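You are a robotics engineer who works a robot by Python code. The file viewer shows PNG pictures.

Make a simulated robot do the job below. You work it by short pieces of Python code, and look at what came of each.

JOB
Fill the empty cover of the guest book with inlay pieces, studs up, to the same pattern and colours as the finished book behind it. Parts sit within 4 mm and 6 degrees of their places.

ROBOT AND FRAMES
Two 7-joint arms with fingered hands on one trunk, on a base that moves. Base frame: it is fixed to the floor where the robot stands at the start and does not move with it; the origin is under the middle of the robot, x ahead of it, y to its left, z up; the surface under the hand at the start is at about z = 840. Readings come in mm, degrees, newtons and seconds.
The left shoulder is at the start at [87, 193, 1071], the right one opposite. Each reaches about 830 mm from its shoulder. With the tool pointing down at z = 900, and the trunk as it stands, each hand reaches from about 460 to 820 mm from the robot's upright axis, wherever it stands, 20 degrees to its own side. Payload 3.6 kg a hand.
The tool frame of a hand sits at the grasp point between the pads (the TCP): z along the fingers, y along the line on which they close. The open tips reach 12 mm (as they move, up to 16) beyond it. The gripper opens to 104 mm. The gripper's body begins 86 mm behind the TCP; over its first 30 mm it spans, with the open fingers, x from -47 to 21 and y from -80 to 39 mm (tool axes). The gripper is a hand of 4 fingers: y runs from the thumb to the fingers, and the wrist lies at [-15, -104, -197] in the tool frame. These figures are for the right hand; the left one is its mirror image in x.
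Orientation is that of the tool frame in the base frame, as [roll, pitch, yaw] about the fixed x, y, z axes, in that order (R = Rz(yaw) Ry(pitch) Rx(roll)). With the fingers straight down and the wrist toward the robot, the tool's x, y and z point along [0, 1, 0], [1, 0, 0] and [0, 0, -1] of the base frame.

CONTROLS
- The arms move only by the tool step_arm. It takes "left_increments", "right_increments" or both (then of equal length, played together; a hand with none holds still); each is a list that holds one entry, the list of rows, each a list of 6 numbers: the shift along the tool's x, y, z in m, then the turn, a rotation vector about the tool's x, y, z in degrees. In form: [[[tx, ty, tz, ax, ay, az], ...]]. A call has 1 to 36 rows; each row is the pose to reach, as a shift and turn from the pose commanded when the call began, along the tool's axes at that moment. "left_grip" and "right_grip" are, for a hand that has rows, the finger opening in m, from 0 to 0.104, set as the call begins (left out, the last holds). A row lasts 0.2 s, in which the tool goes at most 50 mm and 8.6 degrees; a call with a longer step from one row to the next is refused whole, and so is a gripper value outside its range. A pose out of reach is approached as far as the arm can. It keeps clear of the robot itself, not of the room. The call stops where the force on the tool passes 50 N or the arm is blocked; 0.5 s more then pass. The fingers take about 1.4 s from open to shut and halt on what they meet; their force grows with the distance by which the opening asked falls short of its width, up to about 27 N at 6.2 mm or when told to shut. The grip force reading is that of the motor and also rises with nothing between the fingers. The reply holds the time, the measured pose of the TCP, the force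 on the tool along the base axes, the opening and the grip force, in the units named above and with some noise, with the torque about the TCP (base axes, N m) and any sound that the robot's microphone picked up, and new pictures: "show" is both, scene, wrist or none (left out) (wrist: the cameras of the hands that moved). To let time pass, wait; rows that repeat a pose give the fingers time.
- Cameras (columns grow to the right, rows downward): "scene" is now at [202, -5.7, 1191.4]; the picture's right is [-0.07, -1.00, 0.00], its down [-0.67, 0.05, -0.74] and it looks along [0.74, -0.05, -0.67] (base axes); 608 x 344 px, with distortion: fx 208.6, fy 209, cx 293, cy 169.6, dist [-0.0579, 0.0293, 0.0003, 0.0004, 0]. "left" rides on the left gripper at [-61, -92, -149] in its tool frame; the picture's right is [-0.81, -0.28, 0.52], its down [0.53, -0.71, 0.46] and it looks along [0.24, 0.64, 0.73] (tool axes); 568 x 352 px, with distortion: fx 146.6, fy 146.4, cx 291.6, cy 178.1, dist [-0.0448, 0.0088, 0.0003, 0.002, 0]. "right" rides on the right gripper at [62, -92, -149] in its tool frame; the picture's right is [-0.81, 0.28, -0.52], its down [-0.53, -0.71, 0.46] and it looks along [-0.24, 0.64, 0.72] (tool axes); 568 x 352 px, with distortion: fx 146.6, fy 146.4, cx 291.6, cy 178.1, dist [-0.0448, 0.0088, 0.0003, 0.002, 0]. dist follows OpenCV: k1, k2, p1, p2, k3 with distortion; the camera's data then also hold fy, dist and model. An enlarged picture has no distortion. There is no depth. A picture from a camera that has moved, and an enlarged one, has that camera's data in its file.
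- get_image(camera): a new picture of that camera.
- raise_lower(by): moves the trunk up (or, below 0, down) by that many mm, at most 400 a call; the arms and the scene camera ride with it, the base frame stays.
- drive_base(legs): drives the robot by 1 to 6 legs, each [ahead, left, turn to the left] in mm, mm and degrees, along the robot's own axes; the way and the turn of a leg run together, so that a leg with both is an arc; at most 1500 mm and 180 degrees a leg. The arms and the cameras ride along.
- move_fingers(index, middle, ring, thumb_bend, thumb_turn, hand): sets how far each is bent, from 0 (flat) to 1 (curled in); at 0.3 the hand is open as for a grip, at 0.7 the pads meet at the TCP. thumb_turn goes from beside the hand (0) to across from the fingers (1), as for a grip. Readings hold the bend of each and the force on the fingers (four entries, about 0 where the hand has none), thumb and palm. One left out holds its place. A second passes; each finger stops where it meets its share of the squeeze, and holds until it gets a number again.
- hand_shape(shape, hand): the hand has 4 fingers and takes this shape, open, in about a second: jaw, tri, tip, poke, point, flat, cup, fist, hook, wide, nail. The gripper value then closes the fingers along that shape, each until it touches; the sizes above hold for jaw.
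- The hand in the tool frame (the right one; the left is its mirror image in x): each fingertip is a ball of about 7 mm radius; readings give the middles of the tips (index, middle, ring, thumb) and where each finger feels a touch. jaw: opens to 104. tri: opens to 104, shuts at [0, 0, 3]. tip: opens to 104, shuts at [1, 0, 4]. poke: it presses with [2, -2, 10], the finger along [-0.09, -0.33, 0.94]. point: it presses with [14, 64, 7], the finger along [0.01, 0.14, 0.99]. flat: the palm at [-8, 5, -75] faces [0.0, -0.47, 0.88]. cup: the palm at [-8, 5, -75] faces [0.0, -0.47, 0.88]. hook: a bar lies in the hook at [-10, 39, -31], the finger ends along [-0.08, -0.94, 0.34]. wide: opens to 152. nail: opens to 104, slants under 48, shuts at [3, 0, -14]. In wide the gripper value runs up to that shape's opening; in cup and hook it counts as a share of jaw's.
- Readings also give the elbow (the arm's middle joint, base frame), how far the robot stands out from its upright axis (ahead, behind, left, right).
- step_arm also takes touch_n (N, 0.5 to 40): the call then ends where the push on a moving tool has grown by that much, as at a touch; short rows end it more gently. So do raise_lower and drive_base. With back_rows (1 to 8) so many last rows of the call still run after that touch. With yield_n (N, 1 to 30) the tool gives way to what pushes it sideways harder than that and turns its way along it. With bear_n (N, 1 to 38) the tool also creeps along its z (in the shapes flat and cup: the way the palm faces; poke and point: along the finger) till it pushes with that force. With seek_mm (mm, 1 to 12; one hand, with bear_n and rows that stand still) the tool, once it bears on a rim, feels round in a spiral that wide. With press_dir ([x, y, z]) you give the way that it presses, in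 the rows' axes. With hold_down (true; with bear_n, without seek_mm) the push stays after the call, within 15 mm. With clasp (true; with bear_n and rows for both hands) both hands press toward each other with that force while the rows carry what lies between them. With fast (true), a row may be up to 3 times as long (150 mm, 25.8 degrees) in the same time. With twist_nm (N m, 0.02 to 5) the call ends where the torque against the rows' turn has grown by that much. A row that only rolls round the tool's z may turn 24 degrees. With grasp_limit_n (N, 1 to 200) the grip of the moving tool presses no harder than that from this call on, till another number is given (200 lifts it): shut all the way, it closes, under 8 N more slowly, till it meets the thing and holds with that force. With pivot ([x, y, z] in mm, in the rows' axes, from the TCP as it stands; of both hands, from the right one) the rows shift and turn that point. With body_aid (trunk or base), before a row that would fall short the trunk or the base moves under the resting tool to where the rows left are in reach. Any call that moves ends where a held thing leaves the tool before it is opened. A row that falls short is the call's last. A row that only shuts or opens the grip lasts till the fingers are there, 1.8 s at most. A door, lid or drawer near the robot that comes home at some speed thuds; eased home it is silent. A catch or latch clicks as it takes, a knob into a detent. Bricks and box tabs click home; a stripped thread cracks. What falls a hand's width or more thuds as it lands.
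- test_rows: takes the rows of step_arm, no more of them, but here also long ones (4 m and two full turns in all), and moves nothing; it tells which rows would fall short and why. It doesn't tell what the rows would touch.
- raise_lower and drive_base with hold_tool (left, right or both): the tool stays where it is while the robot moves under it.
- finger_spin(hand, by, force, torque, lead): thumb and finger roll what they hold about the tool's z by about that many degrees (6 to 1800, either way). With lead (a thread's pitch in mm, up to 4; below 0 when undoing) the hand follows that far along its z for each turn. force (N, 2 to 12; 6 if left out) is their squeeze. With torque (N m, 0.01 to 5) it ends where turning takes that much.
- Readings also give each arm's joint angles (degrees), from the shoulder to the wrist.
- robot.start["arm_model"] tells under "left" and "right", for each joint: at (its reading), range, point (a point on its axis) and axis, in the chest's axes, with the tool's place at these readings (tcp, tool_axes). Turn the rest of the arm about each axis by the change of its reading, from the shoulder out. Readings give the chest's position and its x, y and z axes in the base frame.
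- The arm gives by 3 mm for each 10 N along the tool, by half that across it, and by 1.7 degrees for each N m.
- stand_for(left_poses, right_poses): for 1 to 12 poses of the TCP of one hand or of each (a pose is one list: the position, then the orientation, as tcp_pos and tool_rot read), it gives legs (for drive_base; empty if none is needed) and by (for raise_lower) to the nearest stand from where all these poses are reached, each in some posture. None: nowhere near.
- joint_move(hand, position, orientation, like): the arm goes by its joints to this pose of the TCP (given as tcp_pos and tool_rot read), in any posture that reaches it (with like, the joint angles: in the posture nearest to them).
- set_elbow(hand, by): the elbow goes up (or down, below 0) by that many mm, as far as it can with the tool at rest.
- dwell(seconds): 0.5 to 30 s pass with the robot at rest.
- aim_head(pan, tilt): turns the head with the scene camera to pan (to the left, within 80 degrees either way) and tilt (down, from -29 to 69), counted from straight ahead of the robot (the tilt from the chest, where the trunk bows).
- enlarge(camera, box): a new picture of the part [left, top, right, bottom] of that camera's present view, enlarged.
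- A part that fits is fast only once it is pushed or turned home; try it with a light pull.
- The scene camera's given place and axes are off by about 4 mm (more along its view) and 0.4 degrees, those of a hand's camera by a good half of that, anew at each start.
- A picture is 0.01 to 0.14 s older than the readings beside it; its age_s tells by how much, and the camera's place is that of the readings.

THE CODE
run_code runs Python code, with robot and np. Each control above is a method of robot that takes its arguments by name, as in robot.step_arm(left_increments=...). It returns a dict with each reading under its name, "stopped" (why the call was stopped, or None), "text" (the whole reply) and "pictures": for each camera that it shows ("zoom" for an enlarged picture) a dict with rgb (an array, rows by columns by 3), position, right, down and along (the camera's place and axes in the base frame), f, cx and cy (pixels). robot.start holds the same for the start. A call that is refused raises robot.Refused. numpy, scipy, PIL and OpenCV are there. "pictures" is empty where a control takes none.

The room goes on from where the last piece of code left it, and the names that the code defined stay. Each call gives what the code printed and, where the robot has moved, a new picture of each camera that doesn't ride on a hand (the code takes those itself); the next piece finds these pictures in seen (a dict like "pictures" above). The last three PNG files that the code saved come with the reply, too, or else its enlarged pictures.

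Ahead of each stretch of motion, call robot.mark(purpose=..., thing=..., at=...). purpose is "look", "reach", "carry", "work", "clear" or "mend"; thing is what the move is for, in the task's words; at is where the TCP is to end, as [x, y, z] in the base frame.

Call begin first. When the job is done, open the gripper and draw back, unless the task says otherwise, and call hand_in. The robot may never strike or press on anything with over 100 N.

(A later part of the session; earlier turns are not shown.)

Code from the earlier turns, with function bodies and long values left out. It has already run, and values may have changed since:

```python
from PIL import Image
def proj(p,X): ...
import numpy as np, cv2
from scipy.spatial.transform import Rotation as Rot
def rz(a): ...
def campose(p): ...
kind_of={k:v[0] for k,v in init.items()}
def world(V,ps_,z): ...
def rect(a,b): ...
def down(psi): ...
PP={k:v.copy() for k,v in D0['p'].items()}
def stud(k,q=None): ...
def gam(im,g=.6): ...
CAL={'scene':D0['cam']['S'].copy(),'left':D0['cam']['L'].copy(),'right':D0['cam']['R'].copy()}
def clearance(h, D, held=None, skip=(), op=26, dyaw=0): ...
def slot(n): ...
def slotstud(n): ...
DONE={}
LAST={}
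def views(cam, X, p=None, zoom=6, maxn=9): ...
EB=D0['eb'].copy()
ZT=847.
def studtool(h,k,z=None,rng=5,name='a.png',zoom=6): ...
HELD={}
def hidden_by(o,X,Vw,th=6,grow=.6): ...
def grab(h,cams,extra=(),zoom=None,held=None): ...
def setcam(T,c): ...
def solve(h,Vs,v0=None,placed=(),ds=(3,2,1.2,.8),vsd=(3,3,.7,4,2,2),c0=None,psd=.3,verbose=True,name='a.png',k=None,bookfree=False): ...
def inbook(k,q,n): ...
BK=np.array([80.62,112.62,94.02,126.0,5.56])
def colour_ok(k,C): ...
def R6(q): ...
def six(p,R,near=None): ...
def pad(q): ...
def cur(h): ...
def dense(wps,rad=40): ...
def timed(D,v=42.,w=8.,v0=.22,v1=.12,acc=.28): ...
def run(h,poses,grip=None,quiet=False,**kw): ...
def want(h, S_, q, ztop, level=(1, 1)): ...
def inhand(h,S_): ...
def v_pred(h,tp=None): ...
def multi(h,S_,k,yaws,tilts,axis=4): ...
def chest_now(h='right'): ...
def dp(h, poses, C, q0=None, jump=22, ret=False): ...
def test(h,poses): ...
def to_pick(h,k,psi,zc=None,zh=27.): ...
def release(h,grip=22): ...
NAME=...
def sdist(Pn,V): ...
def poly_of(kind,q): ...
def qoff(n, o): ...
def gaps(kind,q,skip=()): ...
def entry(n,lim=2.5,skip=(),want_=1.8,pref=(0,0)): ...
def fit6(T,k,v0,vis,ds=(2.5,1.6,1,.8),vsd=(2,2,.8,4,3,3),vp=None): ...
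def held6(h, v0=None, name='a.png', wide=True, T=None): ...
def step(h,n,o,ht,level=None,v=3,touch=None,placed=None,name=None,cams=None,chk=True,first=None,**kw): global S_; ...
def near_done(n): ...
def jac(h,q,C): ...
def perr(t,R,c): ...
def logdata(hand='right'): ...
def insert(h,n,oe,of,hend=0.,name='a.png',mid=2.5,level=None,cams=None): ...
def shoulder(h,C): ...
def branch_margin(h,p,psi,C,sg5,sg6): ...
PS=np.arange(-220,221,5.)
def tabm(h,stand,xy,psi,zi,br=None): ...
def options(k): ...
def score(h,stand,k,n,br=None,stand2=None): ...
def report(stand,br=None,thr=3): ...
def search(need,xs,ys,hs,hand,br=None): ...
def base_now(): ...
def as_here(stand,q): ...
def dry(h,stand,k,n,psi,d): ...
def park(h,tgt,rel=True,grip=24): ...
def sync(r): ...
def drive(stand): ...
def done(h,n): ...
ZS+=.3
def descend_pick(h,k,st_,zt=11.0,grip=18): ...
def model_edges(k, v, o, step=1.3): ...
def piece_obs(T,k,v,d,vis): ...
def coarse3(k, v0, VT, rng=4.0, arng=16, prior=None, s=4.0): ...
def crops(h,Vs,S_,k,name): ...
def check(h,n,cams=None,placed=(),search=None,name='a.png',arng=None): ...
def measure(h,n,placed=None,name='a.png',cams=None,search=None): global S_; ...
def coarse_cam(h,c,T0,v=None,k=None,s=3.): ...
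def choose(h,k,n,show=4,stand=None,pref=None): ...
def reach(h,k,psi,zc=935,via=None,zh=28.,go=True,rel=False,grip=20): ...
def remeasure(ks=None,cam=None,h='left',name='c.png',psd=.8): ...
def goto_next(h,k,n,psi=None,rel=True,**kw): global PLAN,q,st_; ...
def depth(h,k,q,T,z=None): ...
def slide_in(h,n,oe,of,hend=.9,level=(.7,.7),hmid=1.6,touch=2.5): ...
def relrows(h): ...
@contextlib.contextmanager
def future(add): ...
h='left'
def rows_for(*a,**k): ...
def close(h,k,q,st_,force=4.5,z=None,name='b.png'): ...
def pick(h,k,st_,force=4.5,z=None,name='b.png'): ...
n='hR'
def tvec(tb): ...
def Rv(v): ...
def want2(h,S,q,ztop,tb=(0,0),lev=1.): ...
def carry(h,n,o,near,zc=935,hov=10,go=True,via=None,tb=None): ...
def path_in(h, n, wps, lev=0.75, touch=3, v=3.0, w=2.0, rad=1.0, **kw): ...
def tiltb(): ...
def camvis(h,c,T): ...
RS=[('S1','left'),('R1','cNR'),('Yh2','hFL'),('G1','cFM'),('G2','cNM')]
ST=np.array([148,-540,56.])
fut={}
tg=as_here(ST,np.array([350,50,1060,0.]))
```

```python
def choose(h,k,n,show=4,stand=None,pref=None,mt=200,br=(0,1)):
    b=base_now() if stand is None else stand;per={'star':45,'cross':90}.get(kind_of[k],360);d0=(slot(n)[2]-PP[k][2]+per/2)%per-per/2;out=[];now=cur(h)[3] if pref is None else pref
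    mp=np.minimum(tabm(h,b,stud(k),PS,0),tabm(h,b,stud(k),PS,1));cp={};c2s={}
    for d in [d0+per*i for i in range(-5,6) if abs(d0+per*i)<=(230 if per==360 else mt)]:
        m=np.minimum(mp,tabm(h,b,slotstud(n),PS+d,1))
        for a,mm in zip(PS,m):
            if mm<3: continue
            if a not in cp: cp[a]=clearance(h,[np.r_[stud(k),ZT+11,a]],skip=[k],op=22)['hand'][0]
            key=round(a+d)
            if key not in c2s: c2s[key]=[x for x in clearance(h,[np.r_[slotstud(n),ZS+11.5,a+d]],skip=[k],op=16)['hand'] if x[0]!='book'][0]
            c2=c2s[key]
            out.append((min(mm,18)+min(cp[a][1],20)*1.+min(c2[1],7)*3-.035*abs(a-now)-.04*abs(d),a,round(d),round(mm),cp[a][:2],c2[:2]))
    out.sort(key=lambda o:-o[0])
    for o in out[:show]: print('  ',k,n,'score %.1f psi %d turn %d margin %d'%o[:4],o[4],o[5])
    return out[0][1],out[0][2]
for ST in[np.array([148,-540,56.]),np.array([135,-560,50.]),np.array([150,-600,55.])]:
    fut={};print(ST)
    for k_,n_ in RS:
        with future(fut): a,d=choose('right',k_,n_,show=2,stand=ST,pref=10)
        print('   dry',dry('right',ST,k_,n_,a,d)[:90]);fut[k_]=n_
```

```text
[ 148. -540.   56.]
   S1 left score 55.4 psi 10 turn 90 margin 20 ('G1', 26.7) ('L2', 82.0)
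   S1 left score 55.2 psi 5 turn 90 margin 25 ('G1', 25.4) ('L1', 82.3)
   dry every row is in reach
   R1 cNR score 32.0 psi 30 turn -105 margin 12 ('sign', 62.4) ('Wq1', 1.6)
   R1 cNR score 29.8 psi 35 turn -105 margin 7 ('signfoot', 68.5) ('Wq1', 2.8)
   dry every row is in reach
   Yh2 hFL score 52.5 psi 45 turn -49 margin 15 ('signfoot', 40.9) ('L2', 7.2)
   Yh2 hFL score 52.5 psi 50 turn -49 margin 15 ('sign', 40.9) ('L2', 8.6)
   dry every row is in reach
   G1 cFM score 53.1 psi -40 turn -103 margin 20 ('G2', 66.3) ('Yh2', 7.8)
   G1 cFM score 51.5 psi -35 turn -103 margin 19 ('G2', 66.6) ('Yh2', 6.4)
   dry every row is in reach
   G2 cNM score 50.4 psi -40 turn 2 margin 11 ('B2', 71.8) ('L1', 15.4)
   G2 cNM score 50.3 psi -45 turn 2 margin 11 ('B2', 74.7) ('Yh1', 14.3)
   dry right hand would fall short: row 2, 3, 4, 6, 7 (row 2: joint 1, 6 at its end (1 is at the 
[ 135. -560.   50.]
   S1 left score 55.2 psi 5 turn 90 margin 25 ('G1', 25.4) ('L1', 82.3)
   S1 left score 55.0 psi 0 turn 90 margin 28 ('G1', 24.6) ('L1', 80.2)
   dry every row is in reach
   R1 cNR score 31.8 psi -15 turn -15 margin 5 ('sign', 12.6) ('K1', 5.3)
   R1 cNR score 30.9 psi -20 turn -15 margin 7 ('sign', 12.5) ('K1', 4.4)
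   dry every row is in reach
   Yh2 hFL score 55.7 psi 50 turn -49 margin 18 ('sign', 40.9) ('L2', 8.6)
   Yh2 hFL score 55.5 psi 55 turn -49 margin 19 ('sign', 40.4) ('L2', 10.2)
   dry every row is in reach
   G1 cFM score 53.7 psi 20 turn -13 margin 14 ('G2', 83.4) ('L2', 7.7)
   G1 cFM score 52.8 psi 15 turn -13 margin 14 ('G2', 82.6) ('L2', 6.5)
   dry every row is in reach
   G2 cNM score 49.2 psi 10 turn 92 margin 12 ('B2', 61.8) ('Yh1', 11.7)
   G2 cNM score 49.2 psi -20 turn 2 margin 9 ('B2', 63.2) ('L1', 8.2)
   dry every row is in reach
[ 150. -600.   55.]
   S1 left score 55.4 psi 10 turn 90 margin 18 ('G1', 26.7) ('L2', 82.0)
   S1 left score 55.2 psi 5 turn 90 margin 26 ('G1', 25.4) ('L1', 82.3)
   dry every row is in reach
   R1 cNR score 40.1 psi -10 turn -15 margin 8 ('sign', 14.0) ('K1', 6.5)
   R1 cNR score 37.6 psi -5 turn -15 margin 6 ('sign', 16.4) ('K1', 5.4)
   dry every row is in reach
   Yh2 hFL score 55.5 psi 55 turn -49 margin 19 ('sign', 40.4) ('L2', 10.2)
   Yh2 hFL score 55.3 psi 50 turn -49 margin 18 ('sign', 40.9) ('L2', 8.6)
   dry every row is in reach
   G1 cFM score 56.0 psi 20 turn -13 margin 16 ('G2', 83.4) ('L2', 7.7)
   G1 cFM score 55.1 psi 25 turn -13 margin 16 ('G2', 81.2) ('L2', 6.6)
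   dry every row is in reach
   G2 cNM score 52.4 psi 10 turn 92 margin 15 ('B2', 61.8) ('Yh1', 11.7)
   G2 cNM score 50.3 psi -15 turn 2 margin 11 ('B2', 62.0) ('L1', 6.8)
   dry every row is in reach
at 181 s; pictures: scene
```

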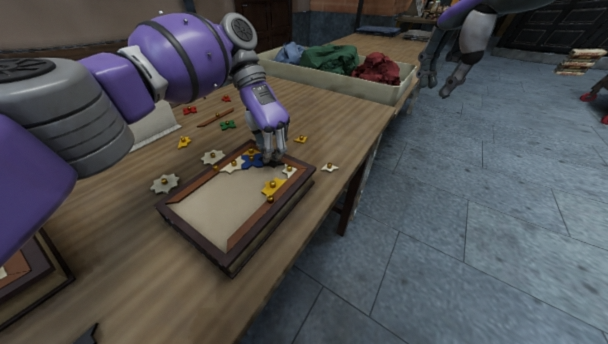

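```python
h='right'
print('place',[(a,[x[:2] for x in clearance(h,[np.r_[slotstud('cNR'),ZS+11.8,a]],op=16)['hand'] if x[0]!='book'][0][1]) for a in range(-200,140,10)])
print('place4',[(a,[x[:2] for x in clearance(h,[np.r_[slotstud('cNR'),ZS+11.8,a]],op=5)['hand'] if x[0]!='book'][0][1]) for a in range(-200,140,10)])
print('pick',[(a,clearance(h,[np.r_[stud('R1'),ZT+11,a]],skip=['R1'],op=22)['hand'][0][:2]) for a in range(-90,70,10)])
A=np.arange(-200,140,10)
for ST in[(148,-540,56),(150,-600,55),(160,-640,60),(170,-600,70),(130,-600,45)]:
    ST=np.array(ST,float);print(ST);print('  pick',[(int(a),int(m)) for a,m in zip(A,np.minimum(tabm(h,ST,stud('R1'),A,0),tabm(h,ST,stud('R1'),A,1))) if m>0])
    print('  place',[(int(a),int(m)) for a,m in zip(A,tabm(h,ST,slotstud('cNR'),A,1)) if m>0])
h='left'
```

```text
place [(-200, 4.5), (-190, 4.8), (-180, 2.2), (-170, -0.9), (-160, -3.2), (-150, -3.9), (-140, -3.0), (-130, -0.5), (-120, -1.9), (-110, -3.8), (-100, -4.1), (-90, -2.6), (-80, 0.2), (-70, 2.9), (-60, 4.9), (-50, 4.2), (-40, 4.1), (-30, 5.5), (-20, 5.5), (-10, 3.9), (0, 3.9), (10, 5.5), (20, 3.4), (30, 0.7), (40, -1.3), (50, -2.2), (60, -1.7), (70, -0.0), (80, 2.5), (90, 5.4), (100, 5.1), (110, 4.3), (120, 5.1), (130, 6.9)]
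place4 [(-200, 6.8), (-190, 5.0), (-180, 2.8), (-170, 1.2), (-160, 0.5), (-150, 0.8), (-140, 1.6), (-130, 3.2), (-120, 2.3), (-110, 1.1), (-100, 0.1), (-90, 0.1), (-80, 1.3), (-70, 3.2), (-60, 5.2), (-50, 7.0), (-40, 8.1), (-30, 9.0), (-20, 9.0), (-10, 8.3), (0, 7.8), (10, 8.0), (20, 5.7), (30, 3.8), (40, 2.5), (50, 2.0), (60, 2.2), (70, 3.3), (80, 5.0), (90, 7.2), (100, 8.7), (110, 8.5), (120, 8.7), (130, 9.8)]
pick [(-90, ('sign', 5.1)), (-80, ('sign', 0.4)), (-70, ('sign', -3.3)), (-60, ('sign', -3.0)), (-50, ('sign', 1.3)), (-40, ('sign', 8.3)), (-30, ('sign', 12.0)), (-20, ('sign', 12.5)), (-10, ('sign', 14.0)), (0, ('sign', 20.5)), (10, ('sign', 32.5)), (20, ('sign', 47.0)), (30, ('sign', 62.4)), (40, ('signfoot', 67.0)), (50, ('signfoot', 62.0)), (60, ('signfoot', 56.4))]
[ 148. -540.   56.]
  pick [(-50, 10), (-40, 23), (-30, 29), (-20, 31), (-10, 34), (0, 38), (10, 38), (20, 29), (30, 14)]
  place [(-140, 23), (-130, 20), (-120, 18), (-110, 16), (-100, 15), (-90, 13), (-80, 12), (-70, 11), (-60, 10), (-50, 7), (-40, 3)]
[ 150. -600.   55.]
  pick [(-30, 9), (-20, 23), (-10, 29), (0, 34), (10, 35), (20, 29), (30, 16), (40, 0)]
  place [(-130, 20), (-120, 17), (-110, 16), (-100, 14), (-90, 13), (-80, 12), (-70, 11), (-60, 11), (-50, 11), (-40, 11), (-30, 9), (-20, 6), (-10, 2)]
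[ 160. -640.   60.]
  pick [(-30, 7), (-20, 22), (-10, 29), (0, 33), (10, 36), (20, 32), (30, 20), (40, 4)]
  place [(-130, 20), (-120, 17), (-110, 15), (-100, 14), (-90, 12), (-80, 11), (-70, 11), (-60, 10), (-50, 10), (-40, 11), (-30, 11), (-20, 10), (-10, 8), (0, 5), (10, 2)]
[ 170. -600.   70.]
  pick [(-60, 9), (-50, 25), (-40, 31), (-30, 31), (-20, 35), (-10, 39), (0, 42), (10, 45), (20, 37), (30, 22), (40, 5)]
  place [(-130, 20), (-120, 18), (-110, 16), (-100, 14), (-90, 12), (-80, 11), (-70, 10), (-60, 10), (-50, 9), (-40, 8), (-30, 5), (-20, 1)]
[ 130. -600.   45.]
  pick [(10, 6), (20, 7)]
  place [(-140, 17), (-130, 14), (-120, 11), (-110, 9), (-100, 7), (-90, 5), (-80, 4), (-70, 4), (-60, 3), (-50, 4), (-40, 5), (-30, 6), (-20, 7), (-10, 4), (0, 1), (90, 7), (100, 9)]
at 181 s; pictures: none, as the robot has not moved
```

```python
ST=np.array([158,-628,58.]);fut={}
for k_,n_ in RS:
    with future(fut): a,d=choose('right',k_,n_,show=3,stand=ST,pref=10)
    print('   dry',dry('right',ST,k_,n_,a,d)[:90]);fut[k_]=n_
for w_ in[(330,10,1060,5.),(310,0,1060,10.),(340,-10,1060,5.)]:
    tg=as_here(ST,np.array(w_));print(tg.round(0),test('left',list(timed(dense([cur('left'),cur('left')+[0,0,40,0,0,0],tg],30)))))
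    Rw=down(w_[3]);o=np.array(w_[:3])+Rw@[-61,-92,-149];M=Rw@np.array([[-.81,-.28,.52],[.53,-.71,.46],[.24,.64,.73]]).T
    X=world(rect(*BK[:2]),EB[:3],EB[3]);d_=(X-o)@M;print('   cam',o.round(0),(d_[:,:2]/d_[:,2:]*146+[291,178]).round(0).tolist())
b=base_now();rr=cur('right');u=rz(-b[2])[:2,:2]@(rr[:2]-b[:2]);print('right hand ends at',ST[:2]+rz(ST[2])[:2,:2]@u,rr[3]-b[2]+ST[2])
```

```text
S1 left score 55.4 psi 10 turn 90 margin 18 ('G1', 26.7) ('L2', 82.0)
   S1 left score 55.2 psi 5 turn 90 margin 26 ('G1', 25.4) ('L1', 82.3)
   S1 left score 55.0 psi 0 turn 90 margin 32 ('G1', 24.6) ('L1', 80.2)
   dry every row is in reach
   R1 cNR score 43.4 psi -10 turn -15 margin 11 ('sign', 14.0) ('K1', 6.5)
   R1 cNR score 41.1 psi -5 turn -15 margin 10 ('sign', 16.4) ('K1', 5.4)
   R1 cNR score 40.4 psi 0 turn -15 margin 8 ('sign', 20.5) ('K1', 4.4)
   dry every row is in reach
   Yh2 hFL score 55.5 psi 55 turn -49 margin 19 ('sign', 40.4) ('L2', 10.2)
   Yh2 hFL score 55.3 psi 50 turn -49 margin 18 ('sign', 40.9) ('L2', 8.6)
   Yh2 hFL score 55.3 psi 60 turn -49 margin 19 ('sign', 40.3) ('L2', 11.9)
   dry every row is in reach
   G1 cFM score 57.1 psi 20 turn -13 margin 17 ('G2', 83.4) ('L2', 7.7)
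   G1 cFM score 56.7 psi 25 turn -13 margin 18 ('G2', 81.2) ('L2', 6.6)
   G1 cFM score 54.9 psi 15 turn -13 margin 16 ('G2', 82.6) ('L2', 6.5)
   dry every row is in reach
   G2 cNM score 54.1 psi 10 turn 92 margin 17 ('B2', 61.8) ('Yh1', 11.7)
   G2 cNM score 54.0 psi 15 turn 92 margin 17 ('B2', 63.1) ('Yh1', 13.6)
   G2 cNM score 53.6 psi 5 turn 92 margin 16 ('B2', 61.0) ('Yh1', 9.8)
   dry every row is in reach
[ 679. -256. 1060.  -98.    0.    0.] every row is in reach
   cam [ 244.  -59. 1209.] [[426.0, 80.0], [345.0, 136.0], [387.0, 176.0], [509.0, 104.0]]
[ 673. -234. 1060.  -93.    0.    0.] every row is in reach
   cam [ 230.  -76. 1209.] [[435.0, 78.0], [347.0, 132.0], [383.0, 174.0], [516.0, 108.0]]
[ 657. -261. 1060.  -98.    0.    0.] every row is in reach
   cam [ 254.  -79. 1209.] [[420.0, 87.0], [340.0, 142.0], [380.0, 184.0], [501.0, 114.0]]
right hand ends at [ 653.64732904 -323.78676016] 62.96830625911006
at 181 s; pictures: scene
```

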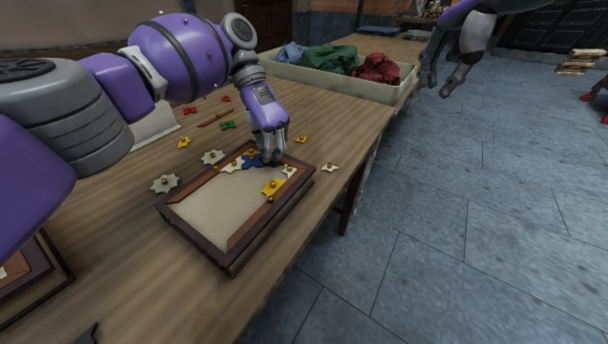

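```python
tg=as_here(ST,np.array([325,-20,1055,5.]));r=park('left',list(tg[:4]),grip=17)
if r and not r['stopped']:
    robot.mark(purpose='reach',thing=NAME['S1'],at=[float(v) for v in np.r_[stud('S1'),ZT+11.8]])
    drive(ST);h='right';CAMS=['right','scene','left'];print(base_now(),cur('left'),cur('right'))
```

```text
19 every row is in reach [('K1', 8.5, np.float64(0.0)), ('S2', 12.1, np.float64(0.0)), ('book', 14.3, np.float64(0.0))]
186.3s [650.5, -244.4, 1055.0, -97.9, 0.0, 0.0] cam-cmd [0.87, 3.71, -1.7, 0.14, -1.42, -0.35] read-cmd [0.4, 3.1, -1.0] F [-0.1, 0.1, -0.8] open 16.5 ff [0.0, 0.0, 0.0] q [148.5, 47.5, -92.7, 78.5, 115.8, -71.3, -20.3]
leg [ -17.6 -786.3] 102.9
None 193.7 [172.2, -629.3, 60.5] [207.7, -567.0, 1073.8] [656.0, 286.0, 468.0, 531.0] [ 309.1  -15.9 1053.2    7.8    0.5   -1.3] [ 655.  -303.2 1059.6   65.6   -0.1    0.1] ['cut short']
[ 172.2 -629.3   60.5] [ 309.05327683  -15.90502761 1053.17988618    7.8138683     0.4609944    -1.34836986] [ 655.03551732 -303.1623615  1059.61580961   65.60582867   -0.0642557     0.07267118]
at 194 s; pictures: scene
```

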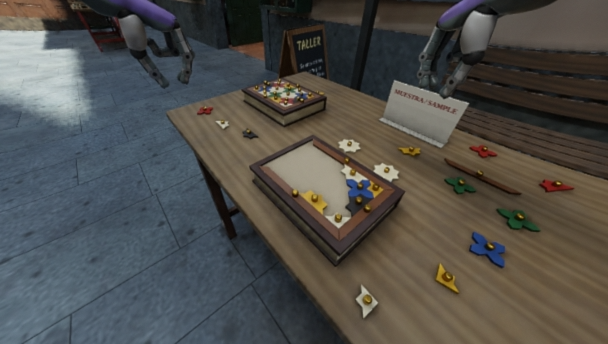

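```python
print([ (k_,v) for k_,v in LAST['right'][0].items() if k_ not in('pictures','text') and not k_.startswith(('left_','right_'))]);print(LAST['right'][0]['text'][-600:])
S=remeasure(h='right',cam=['scene','left'])
print({c:(S['c'][c]-CAL[c]).round(2) for c in S['c']})
```

```text
[('stopped', None), ('clock', 193.7), ('trunk travel left (down, up)', [-290.0, 246.0]), ('robot x, y, heading', [172.2, -629.3, 60.5]), ('stands out', [656.0, 286.0, 468.0, 531.0]), ('chest position', [207.7, -567.0, 1073.8]), ('chest axes', [[0.4036, 0.7159, -0.5698], [-0.8712, 0.491, -0.0002], [0.2796, 0.4964, 0.8218]]), ('head pan, tilt', [-3.9, 42.4]), ('cut short', 'leg 1')]
_bend: [0.6, 0.61, 0.95, 0.61, 1.0]
right_finger forces: [0.0, 0.1, 0.0, 0.0, 0.1, 0.0]
right_fingertips: [[8.8, 18.7, 3.2], [-8.7, 18.7, 4.3], [-25.1, -6.0, -55.6], [-0.4, -20.9, 3.6]]
right_joint angles: [151.5, 65.2, -85.3, 109.4, -93.1, 85.2, -140.0]
right_elbow: [689.2, -659.9, 1132.1]
trunk travel left (down, up): [-290.0, 246.0]
robot x, y, heading: [172.2, -629.3, 60.5]
stands out: [656.0, 286.0, 468.0, 531.0]
chest position: [207.7, -567.0, 1073.8]
chest axes: [[0.4036, 0.7159, -0.5698], [-0.8712, 0.491, -0.0002], [0.2796, 0.4964, 0.8218]]
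head pan, tilt: [-3.9, 42.4]
cut short: leg 1
  placed: far [0.7, -0.2, -0.1]; right [-0.1, -0.6, -0.0]; near [-0.3, 0.2, 0.0]; qFR [0.9, -1.0, -0.3]; qNR [-0.4, -0.7, 0.8]; cFR [1.1, -0.8, 0.2] moved [0.7, 0.1, 0.2]; hFR [1.0, -0.1, 0.1]; hNR [-0.8, 1.4, -0.0]; hR [1.9, -0.6, 0.2] moved [0.7, 0.1, -0.1]
{'scene': array([-2.48, -0.55,  0.35, -0.02, -0.05,  0.02]), 'left': array([-1.96,  2.56, -0.51, -0.02, -0.08,  0.02])}
at 194 s; pictures: c.png
```

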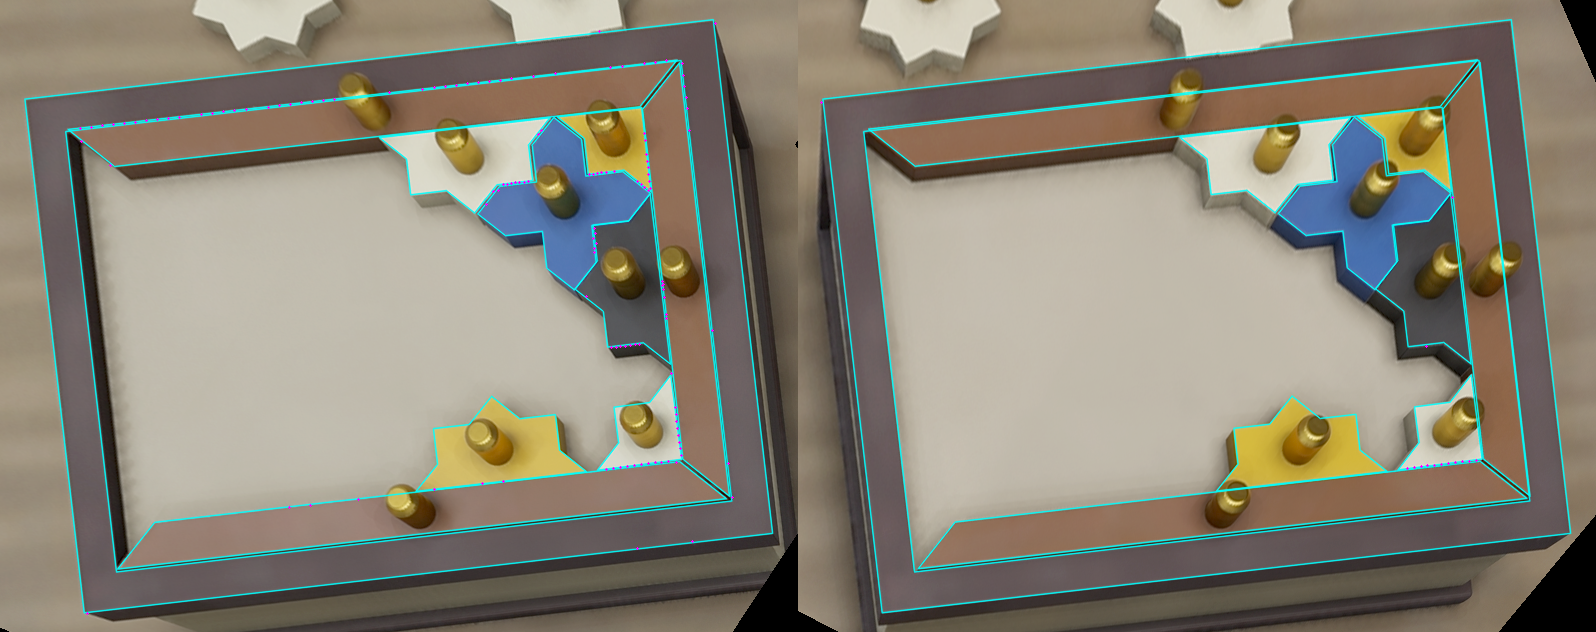

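```python
ims=[cv2.resize(gam(robot.get_image(camera=c)['pictures'][c]['rgb'],.7),(1136,704)) for c in('left','right')]
Image.fromarray(ims[0]).save('a.png');Image.fromarray(ims[1]).save('b.png')
fut={}
for k_,n_ in RS:
    with future(fut): a,d=choose('right',k_,n_,show=2,pref=10)
    fut[k_]=n_
```

```text
S1 left score 55.4 psi 10 turn 90 margin 23 ('G1', 26.7) ('L2', 82.1)
   S1 left score 55.2 psi 5 turn 90 margin 29 ('G1', 25.4) ('L1', 82.4)
   R1 cNR score 42.7 psi -10 turn -15 margin 10 ('sign', 14.0) ('K1', 6.7)
   R1 cNR score 41.8 psi -5 turn -15 margin 9 ('sign', 16.4) ('K1', 6.0)
   Yh2 hFL score 55.5 psi 55 turn -49 margin 18 ('sign', 40.4) ('L2', 10.3)
   Yh2 hFL score 55.3 psi 60 turn -49 margin 19 ('sign', 40.3) ('L2', 12.0)
   G1 cFM score 55.9 psi 20 turn -13 margin 16 ('G2', 83.4) ('L2', 7.7)
   G1 cFM score 55.2 psi 25 turn -13 margin 16 ('G2', 81.2) ('L2', 6.6)
   G2 cNM score 50.4 psi -15 turn 2 margin 11 ('B2', 62.0) ('L1', 6.9)
   G2 cNM score 50.4 psi 5 turn 92 margin 13 ('B2', 61.0) ('Yh1', 9.8)
at 194 s; pictures: a.png, b.png
```

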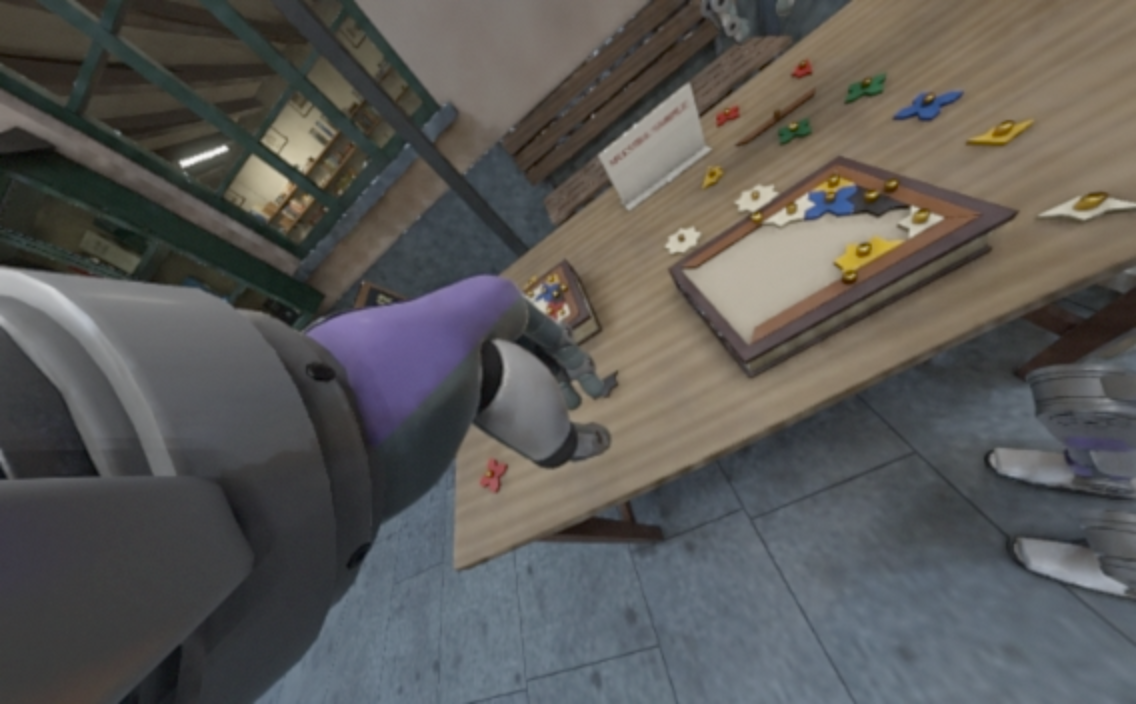

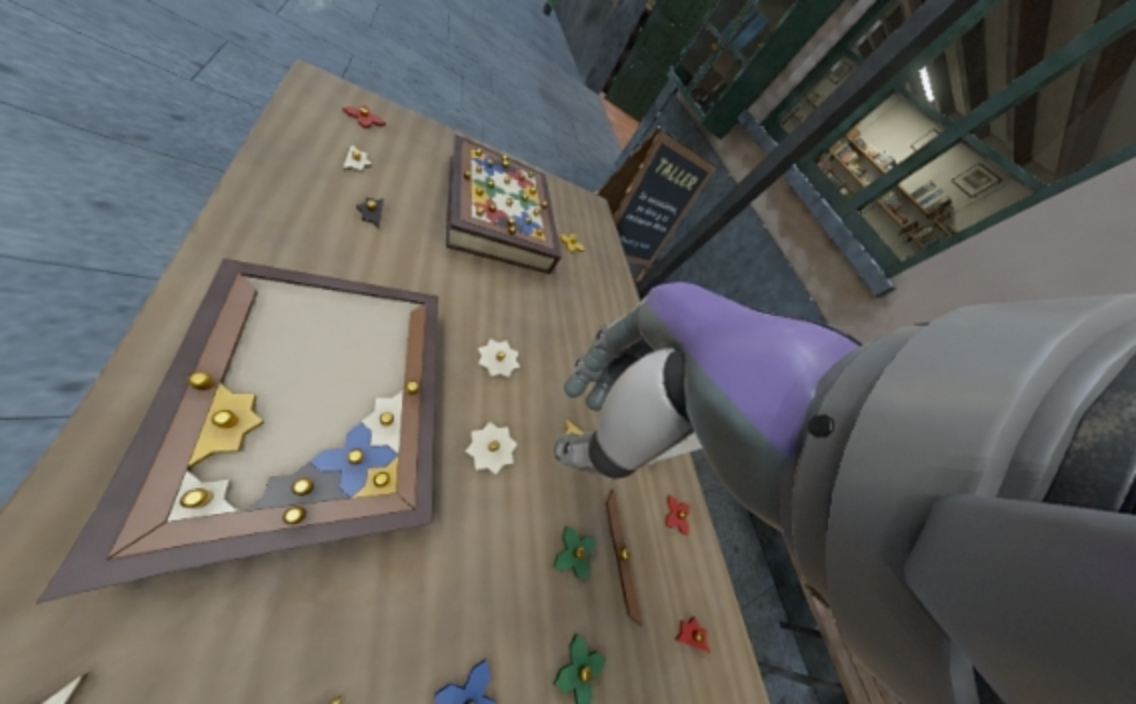

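```python
def rebase(cams,h):
    Vs=grab(h,cams,zoom=5);c0={c:coarse_cam(h,c,Vs[c]) for c in Vs};S=solve(h,Vs,None,placed=list(DONE),ds=(1.6,1.3,1,.7),psd=.5,c0=c0,name='c.png',verbose=False);o=[]
    for c in cams:
        p1,M1=campose(setcam(Vs[c],S['c'][c])[0]);p0,M0=campose(setcam(Vs[c],CAL[c])[0]);X=np.r_[EB[:2],ZS];Y=p0+M0@M1.T@(X-p1);o.append(Y-X);print(c,(Y-X).round(2),Rot.from_matrix(M0@M1.T).as_rotvec(degrees=True).round(2))
    return np.array(o)
def shiftworld(d):
    EB[:2]+=d
    for k_ in PP: PP[k_]=PP[k_]+np.r_[d,0]
o=rebase(['scene','left','right'],'right');print(type(EB),slotstud('left'))
```

```text
scene [ 2.2  -1.93 -0.12] [ 0.01 -0.03 -0.01]
left [ 1.92 -3.15 -0.08] [-0.07  0.03 -0.03]
right [-0.72 -0.48 -1.07] [ 0.13 -0.11  0.04]
<class 'numpy.ndarray'> [ 477.33643675 -135.80695359]
at 194 s; pictures: c.png
```

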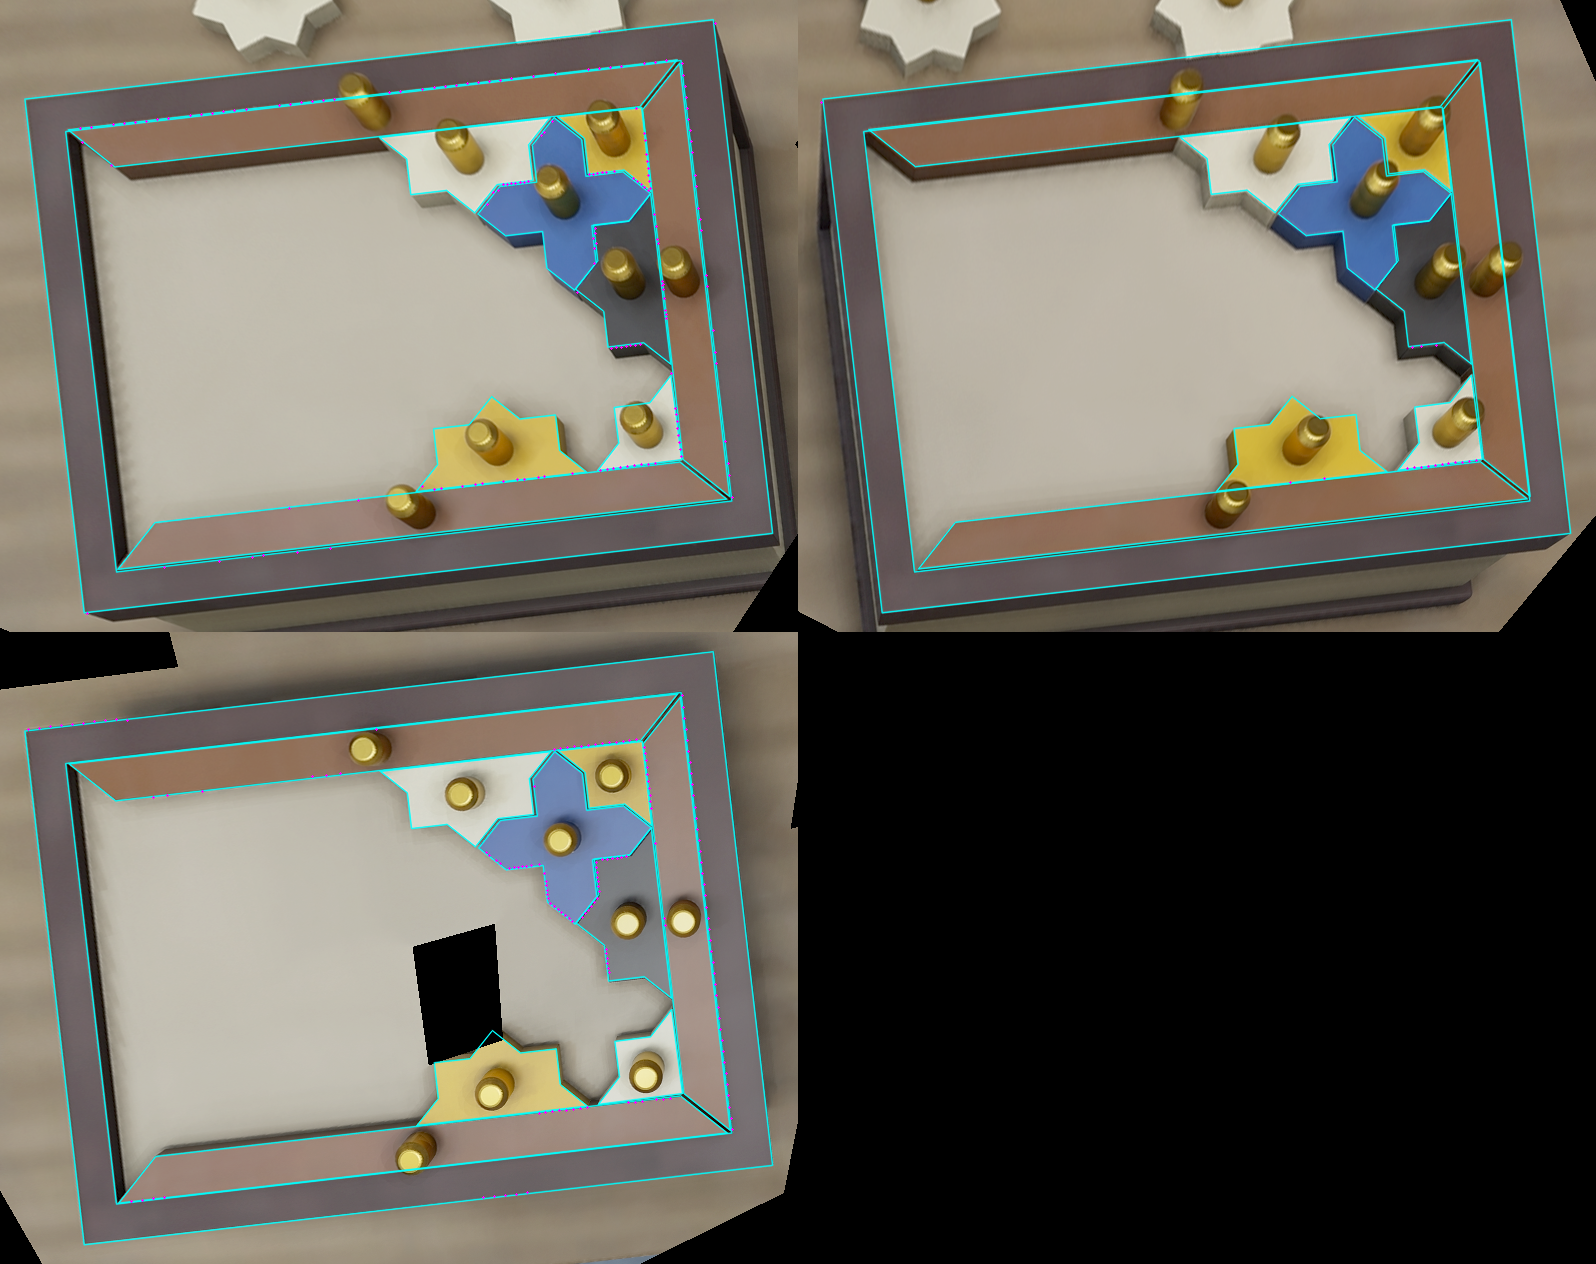

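```python
shiftworld(np.array([1.,-1.6]));h='right'
LAST[h]=(LAST[h][0],robot.get_image(camera=h)['pictures'][h]) if not isinstance(LAST[h][1],dict) else LAST[h]
for k_ in('S1','R1','G1','G2','St1','St2'):
    q,ob,T,st_=studtool(h,k_,rng=6,name=None)
    if ob['frac']>.7 and k_ in('S1',): PP[k_]=q
k='S1';n='left'
ok=goto_next(h,k,n,psi=5,rel=False,zc=950);print(ok,PLAN)
o_=entry(n)
```

```text
S1 [ 836.35 -406.57  186.42] d [-1.28  1.52 -0.17] stud in tool [-208.24  -18.81  212.55] frac 0.81 n 98 mean -0.12
R1 [ 956.26 -368.73   22.11] d [-1.26  1.66  0.23] stud in tool [-301.56   65.02  212.35] frac 0.95 n 87 mean -0.03
G1 [ 767.6  -397.04   20.  ] d [-1.4   1.42 -0.01] stud in tool [-141.44  -38.68  212.62] frac 0.99 n 150 mean -0.06
G2 [ 764.13 -504.01    4.64] d [-1.33  1.44 -0.  ] stud in tool [-182.45 -137.53  212.75] frac 0.90 n 134 mean -0.05
St1 [ 661.55 -150.09   28.5 ] d [-1.79  1.13  0.12] stud in tool [ 57.14 142.42 212.48] frac 1.00 n 144 mean -0.05
St2 [ 659.57 -275.36   10.34] d [-1.79  1.29  0.08] stud in tool [  7.2   27.52 212.62] frac 1.00 n 144 mean -0.05
   S1 left score 53.4 psi 10 turn 90 margin 22 ('G1', 25.1) ('L2', 82.0)
   S1 left score 53.3 psi 5 turn 90 margin 29 ('G1', 24.0) ('L1', 82.5)
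   S1 left score 53.1 psi 0 turn 90 margin 34 ('G1', 23.2) ('L1', 80.4)
reach S1 13 rows [('G1', 32.0), ('R1', 78.4), ('sign', 79.9)] every row is in reach
196.6s [836.6, -406.5, 875.0, 5.0, 0.0, 0.0] cam-cmd [-1.7, -1.7, 0.53, 0.17, -0.26, -0.03] read-cmd [-0.2, -0.5, -0.8] F [-0.6, -0.1, -0.2] open 18.6 ff [0.0, 0.1, 0.0] q [132.5, 78.8, -97.5, 105.4, -125.1, 85.1, -96.4]
S1 [ 836.26 -402.44  186.69] d [-0.08  4.13  0.27] stud in tool [ 5.79  2.13 28.51] frac 0.90 n 78 mean -0.07
  placed: far [0.7, -0.3, -0.1]; right [-0.0, -0.6, -0.0]; near [-0.3, 0.2, 0.0]; qFR [1.0, -1.0, -0.2]; qNR [-0.4, -0.7, 0.8]; cFR [1.1, -0.7, 0.2]; hFR [1.0, -0.1, 0.1]; hNR [-0.8, 1.5, -0.0]; hR [2.0, -0.6, 0.2]
True ('S1', 'left', 5, 90)
entry left [ 0.38 -0.04 -0.  ] {'wall': 0.96, 'L2': 1.07, 'L1': 0.96}
at 197 s; pictures: scene, b.png, c.png
```

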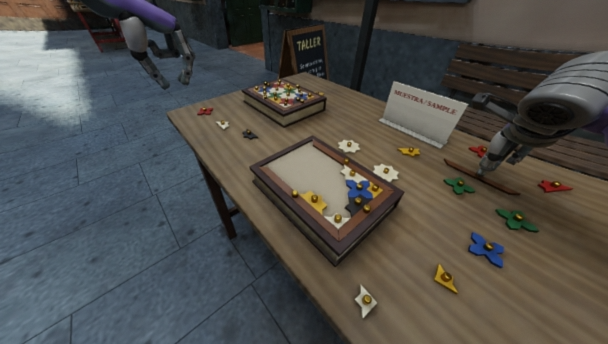

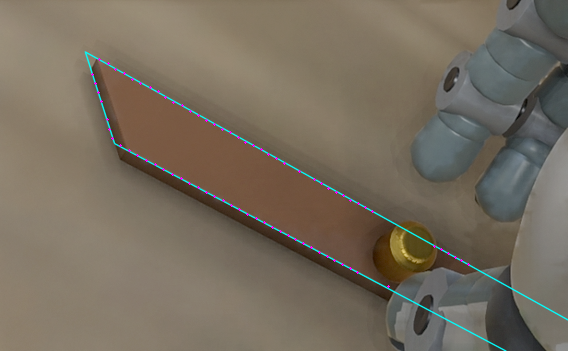

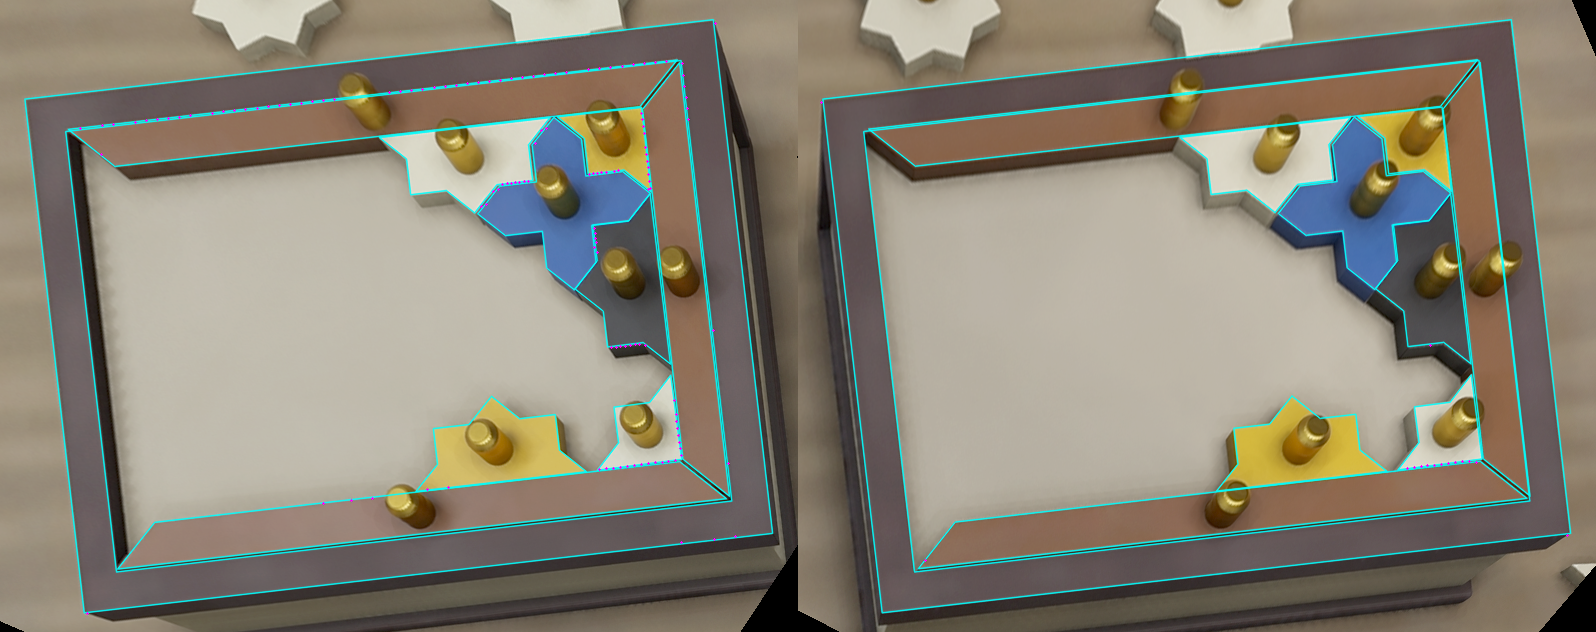

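```python
def studshow(h,k,qs,z=None,name='a.png'):
    z=ZT if z is None else z;p=LAST[h][1];s=stud(k,qs[0]);X=np.array([[s[0]+a,s[1]+b,z+c] for a in(-12,12) for b in(-12,12) for c in(0,11)]);T=views(h,X,p,6,3);t=T[0];im=cv2.resize(gam(t['rgb'],.6),None,fx=2,fy=2);th=np.linspace(0,2*np.pi,60)
    for q_,col in zip(qs,[(0,255,255),(255,0,255),(0,255,0)]):
        s=stud(k,q_)
        for rr,zz in[(6,0),(6,9)]:
            uv=proj(t,np.c_[s[0]+rr*np.cos(th),s[1]+rr*np.sin(th),np.full(60,z+zz)]);cv2.polylines(im,[np.round(((uv+.5)*2-.5)*16).astype(np.int32)],True,col,1,cv2.LINE_AA,4)
    Image.fromarray(im).save(name)
qa=q.copy();PP[k]=q+[0.2,-3.2,0,];qb,ob,T,st_b=studtool(h,k,rng=0,name='b.png');studshow(h,k,[qa,qb])
```

```text
S1 [ 836.61 -405.31  186.72] d [0.15 0.33 0.03] stud in tool [ 2.9   2.22 28.52] frac 0.95 n 81 mean -0.06
at 197 s; pictures: b.png, a.png
```

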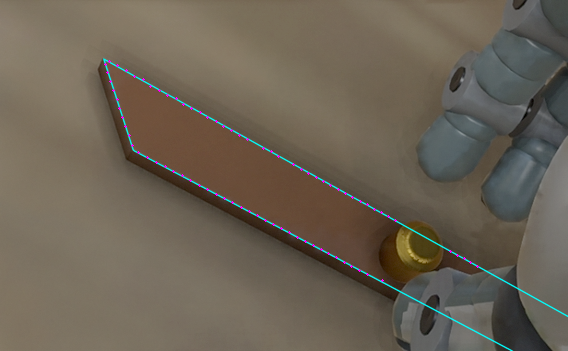

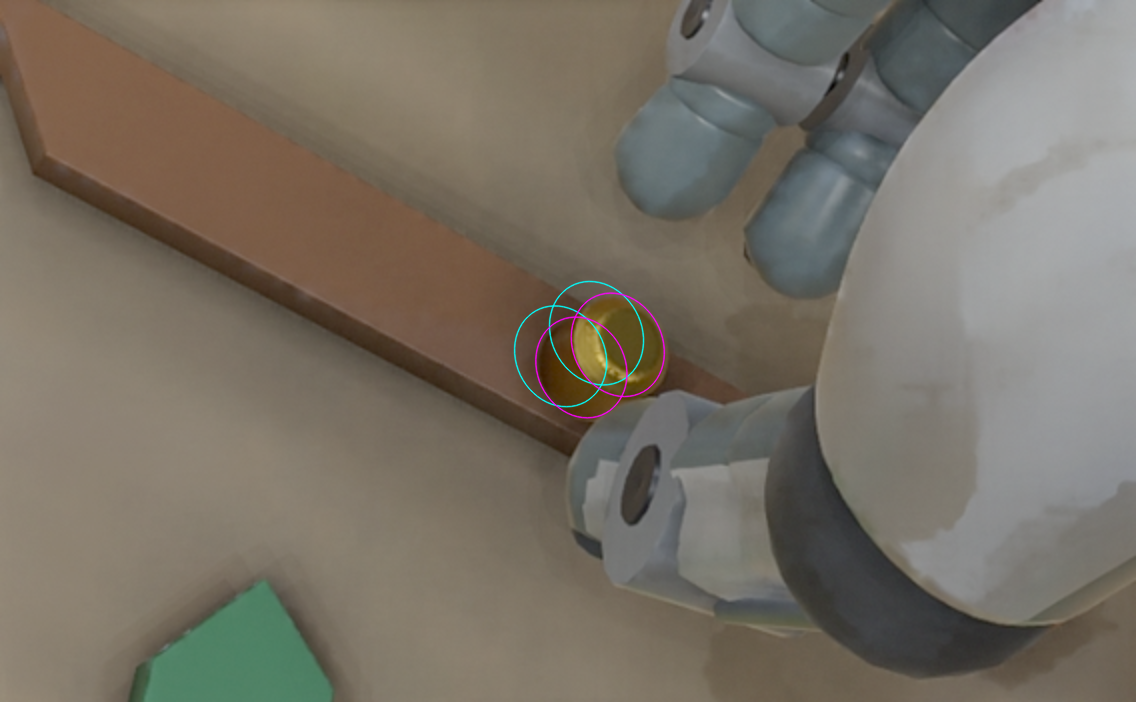

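```python
PP[k]=qb;st_=st_b
r=descend_pick(h,k,st_,12.0)
q,ob,T,st_=studtool(h,k,rng=0,name='b.png');print(depth(h,k,q,T),r[h+'_tcp_pos'][2]-ZT,r[h+'_fingertips']);studshow(h,k,[q])
```

```text
197.9s [837.0, -404.6, 858.7, 5.0, -0.1, 0.0] cam-cmd [-0.29, -0.05, 1.7, 0.08, -0.13, 0.11] read-cmd [2.0, -0.4, 1.7] F [0.7, -0.4, -0.8] open 17.1 ff [0.1, 0.1, 0.0] q [130.7, 78.4, -98.1, 104.7, -126.1, 83.2, -95.3]
S1 [ 835.74 -404.05  186.56] d [-0.87  1.27 -0.16] stud in tool [ 0.73 -0.54 13.49] frac 0.87 n 69 mean -0.07
(np.float64(13.570109445618524), np.int64(71)) 13.445794079917505 [[9.7, 16.7, 4.4], [-9.0, 17.5, 4.8], [-24.7, -6.7, -54.4], [0.4, -16.7, 3.0]]
at 198 s; pictures: scene, b.png, a.png
```

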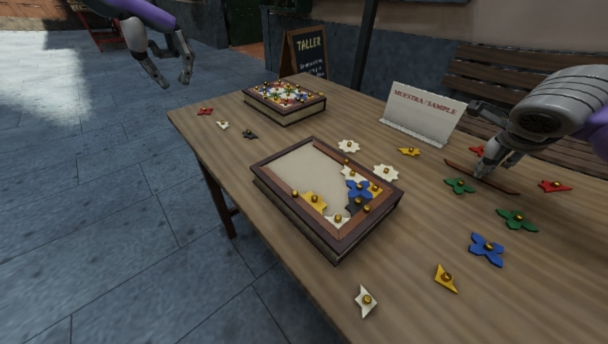

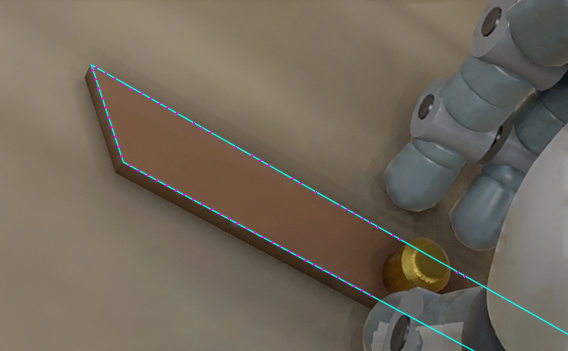

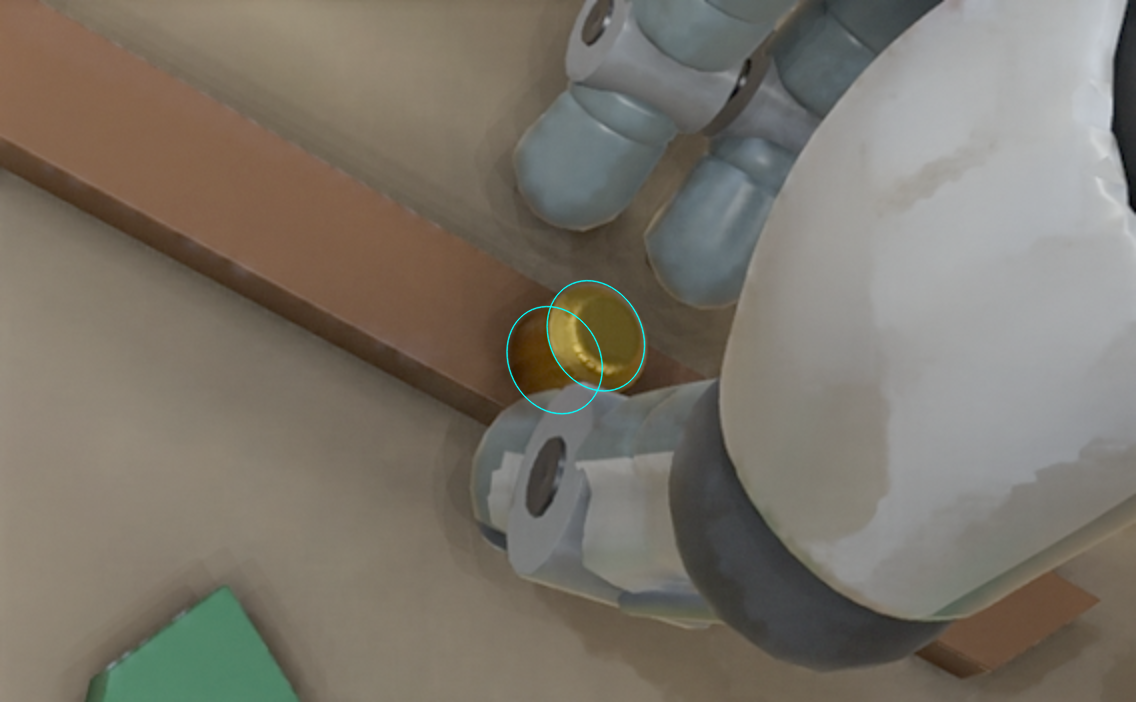

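```python
PP[k]=q;c=cur(h);Rt=R6(c);r=run(h,[c+np.r_[Rt@[0,-1.,1.7],0,0,0]],touch_n=2.5)
q,ob,T,st_=studtool(h,k,rng=0,name=None);PP[k]=q;print(depth(h,k,q,T))
if 11.0<st_[2]<12.6:
    r=close(h,k,q,st_)
    if r:
        o_=np.array([.4,1.,0]);carry(h,n,o_,95,zc=942,hov=14,tb=(4,0),go=False)
```

```text
198.5s [836.0, -404.7, 857.0, 5.0, -0.1, 0.0] cam-cmd [1.08, 0.03, 1.57, 0.1, -0.03, 0.01] read-cmd [1.2, -0.4, 0.5] F [0.8, -0.5, 0.5] open 17.1 ff [0.0, 0.0, 0.1] q [130.5, 78.3, -98.2, 104.8, -126.2, 83.0, -95.0]
S1 [ 837.21 -404.39  186.53] d [ 1.47 -0.35 -0.03] stud in tool [ 0.27  0.5  11.66] frac 0.89 n 71 mean -0.04
(np.float64(11.029777105261644), np.int64(71))
199.8s [836.0, -404.7, 857.0, 5.0, -0.1, 0.0] cam-cmd [1.2, 0.1, 1.96, 0.12, -0.06, -0.03] read-cmd [1.3, -0.4, 0.8] F [-0.1, 0.9, 0.6] open 1.5 ff [2.7, 5.2, 5.4] q [130.5, 78.3, -98.2, 104.8, -126.3, 83.1, -95.0] | right_mean force: [0.38, 0.1, 0.65] | right_touch: [[3.5, 3.8, 4.9], [-8.0, 7.4, 7.5], None, [-1.0, -4.3, 4.0]]
held S1 [ 0.33  0.22 11.8 ] -178.63
  in hand S1 [-0.34  1.66 11.87] dyaw -178.38 normal in tool [-0.4  4.2] fit 63/70
carry S1 left [ 478.5 -138.9  916.9   95.     4.     0.5] 21 rows {'hand': [('book', 15.1), ('L2', 31.0), ('G1', 32.4)], 'piece': [('book', 8.5), ('L2', 22.8), ('signfoot', 44.8)]} every row is in reach
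NOT MOVED
at 200 s; pictures: scene, b.png
```

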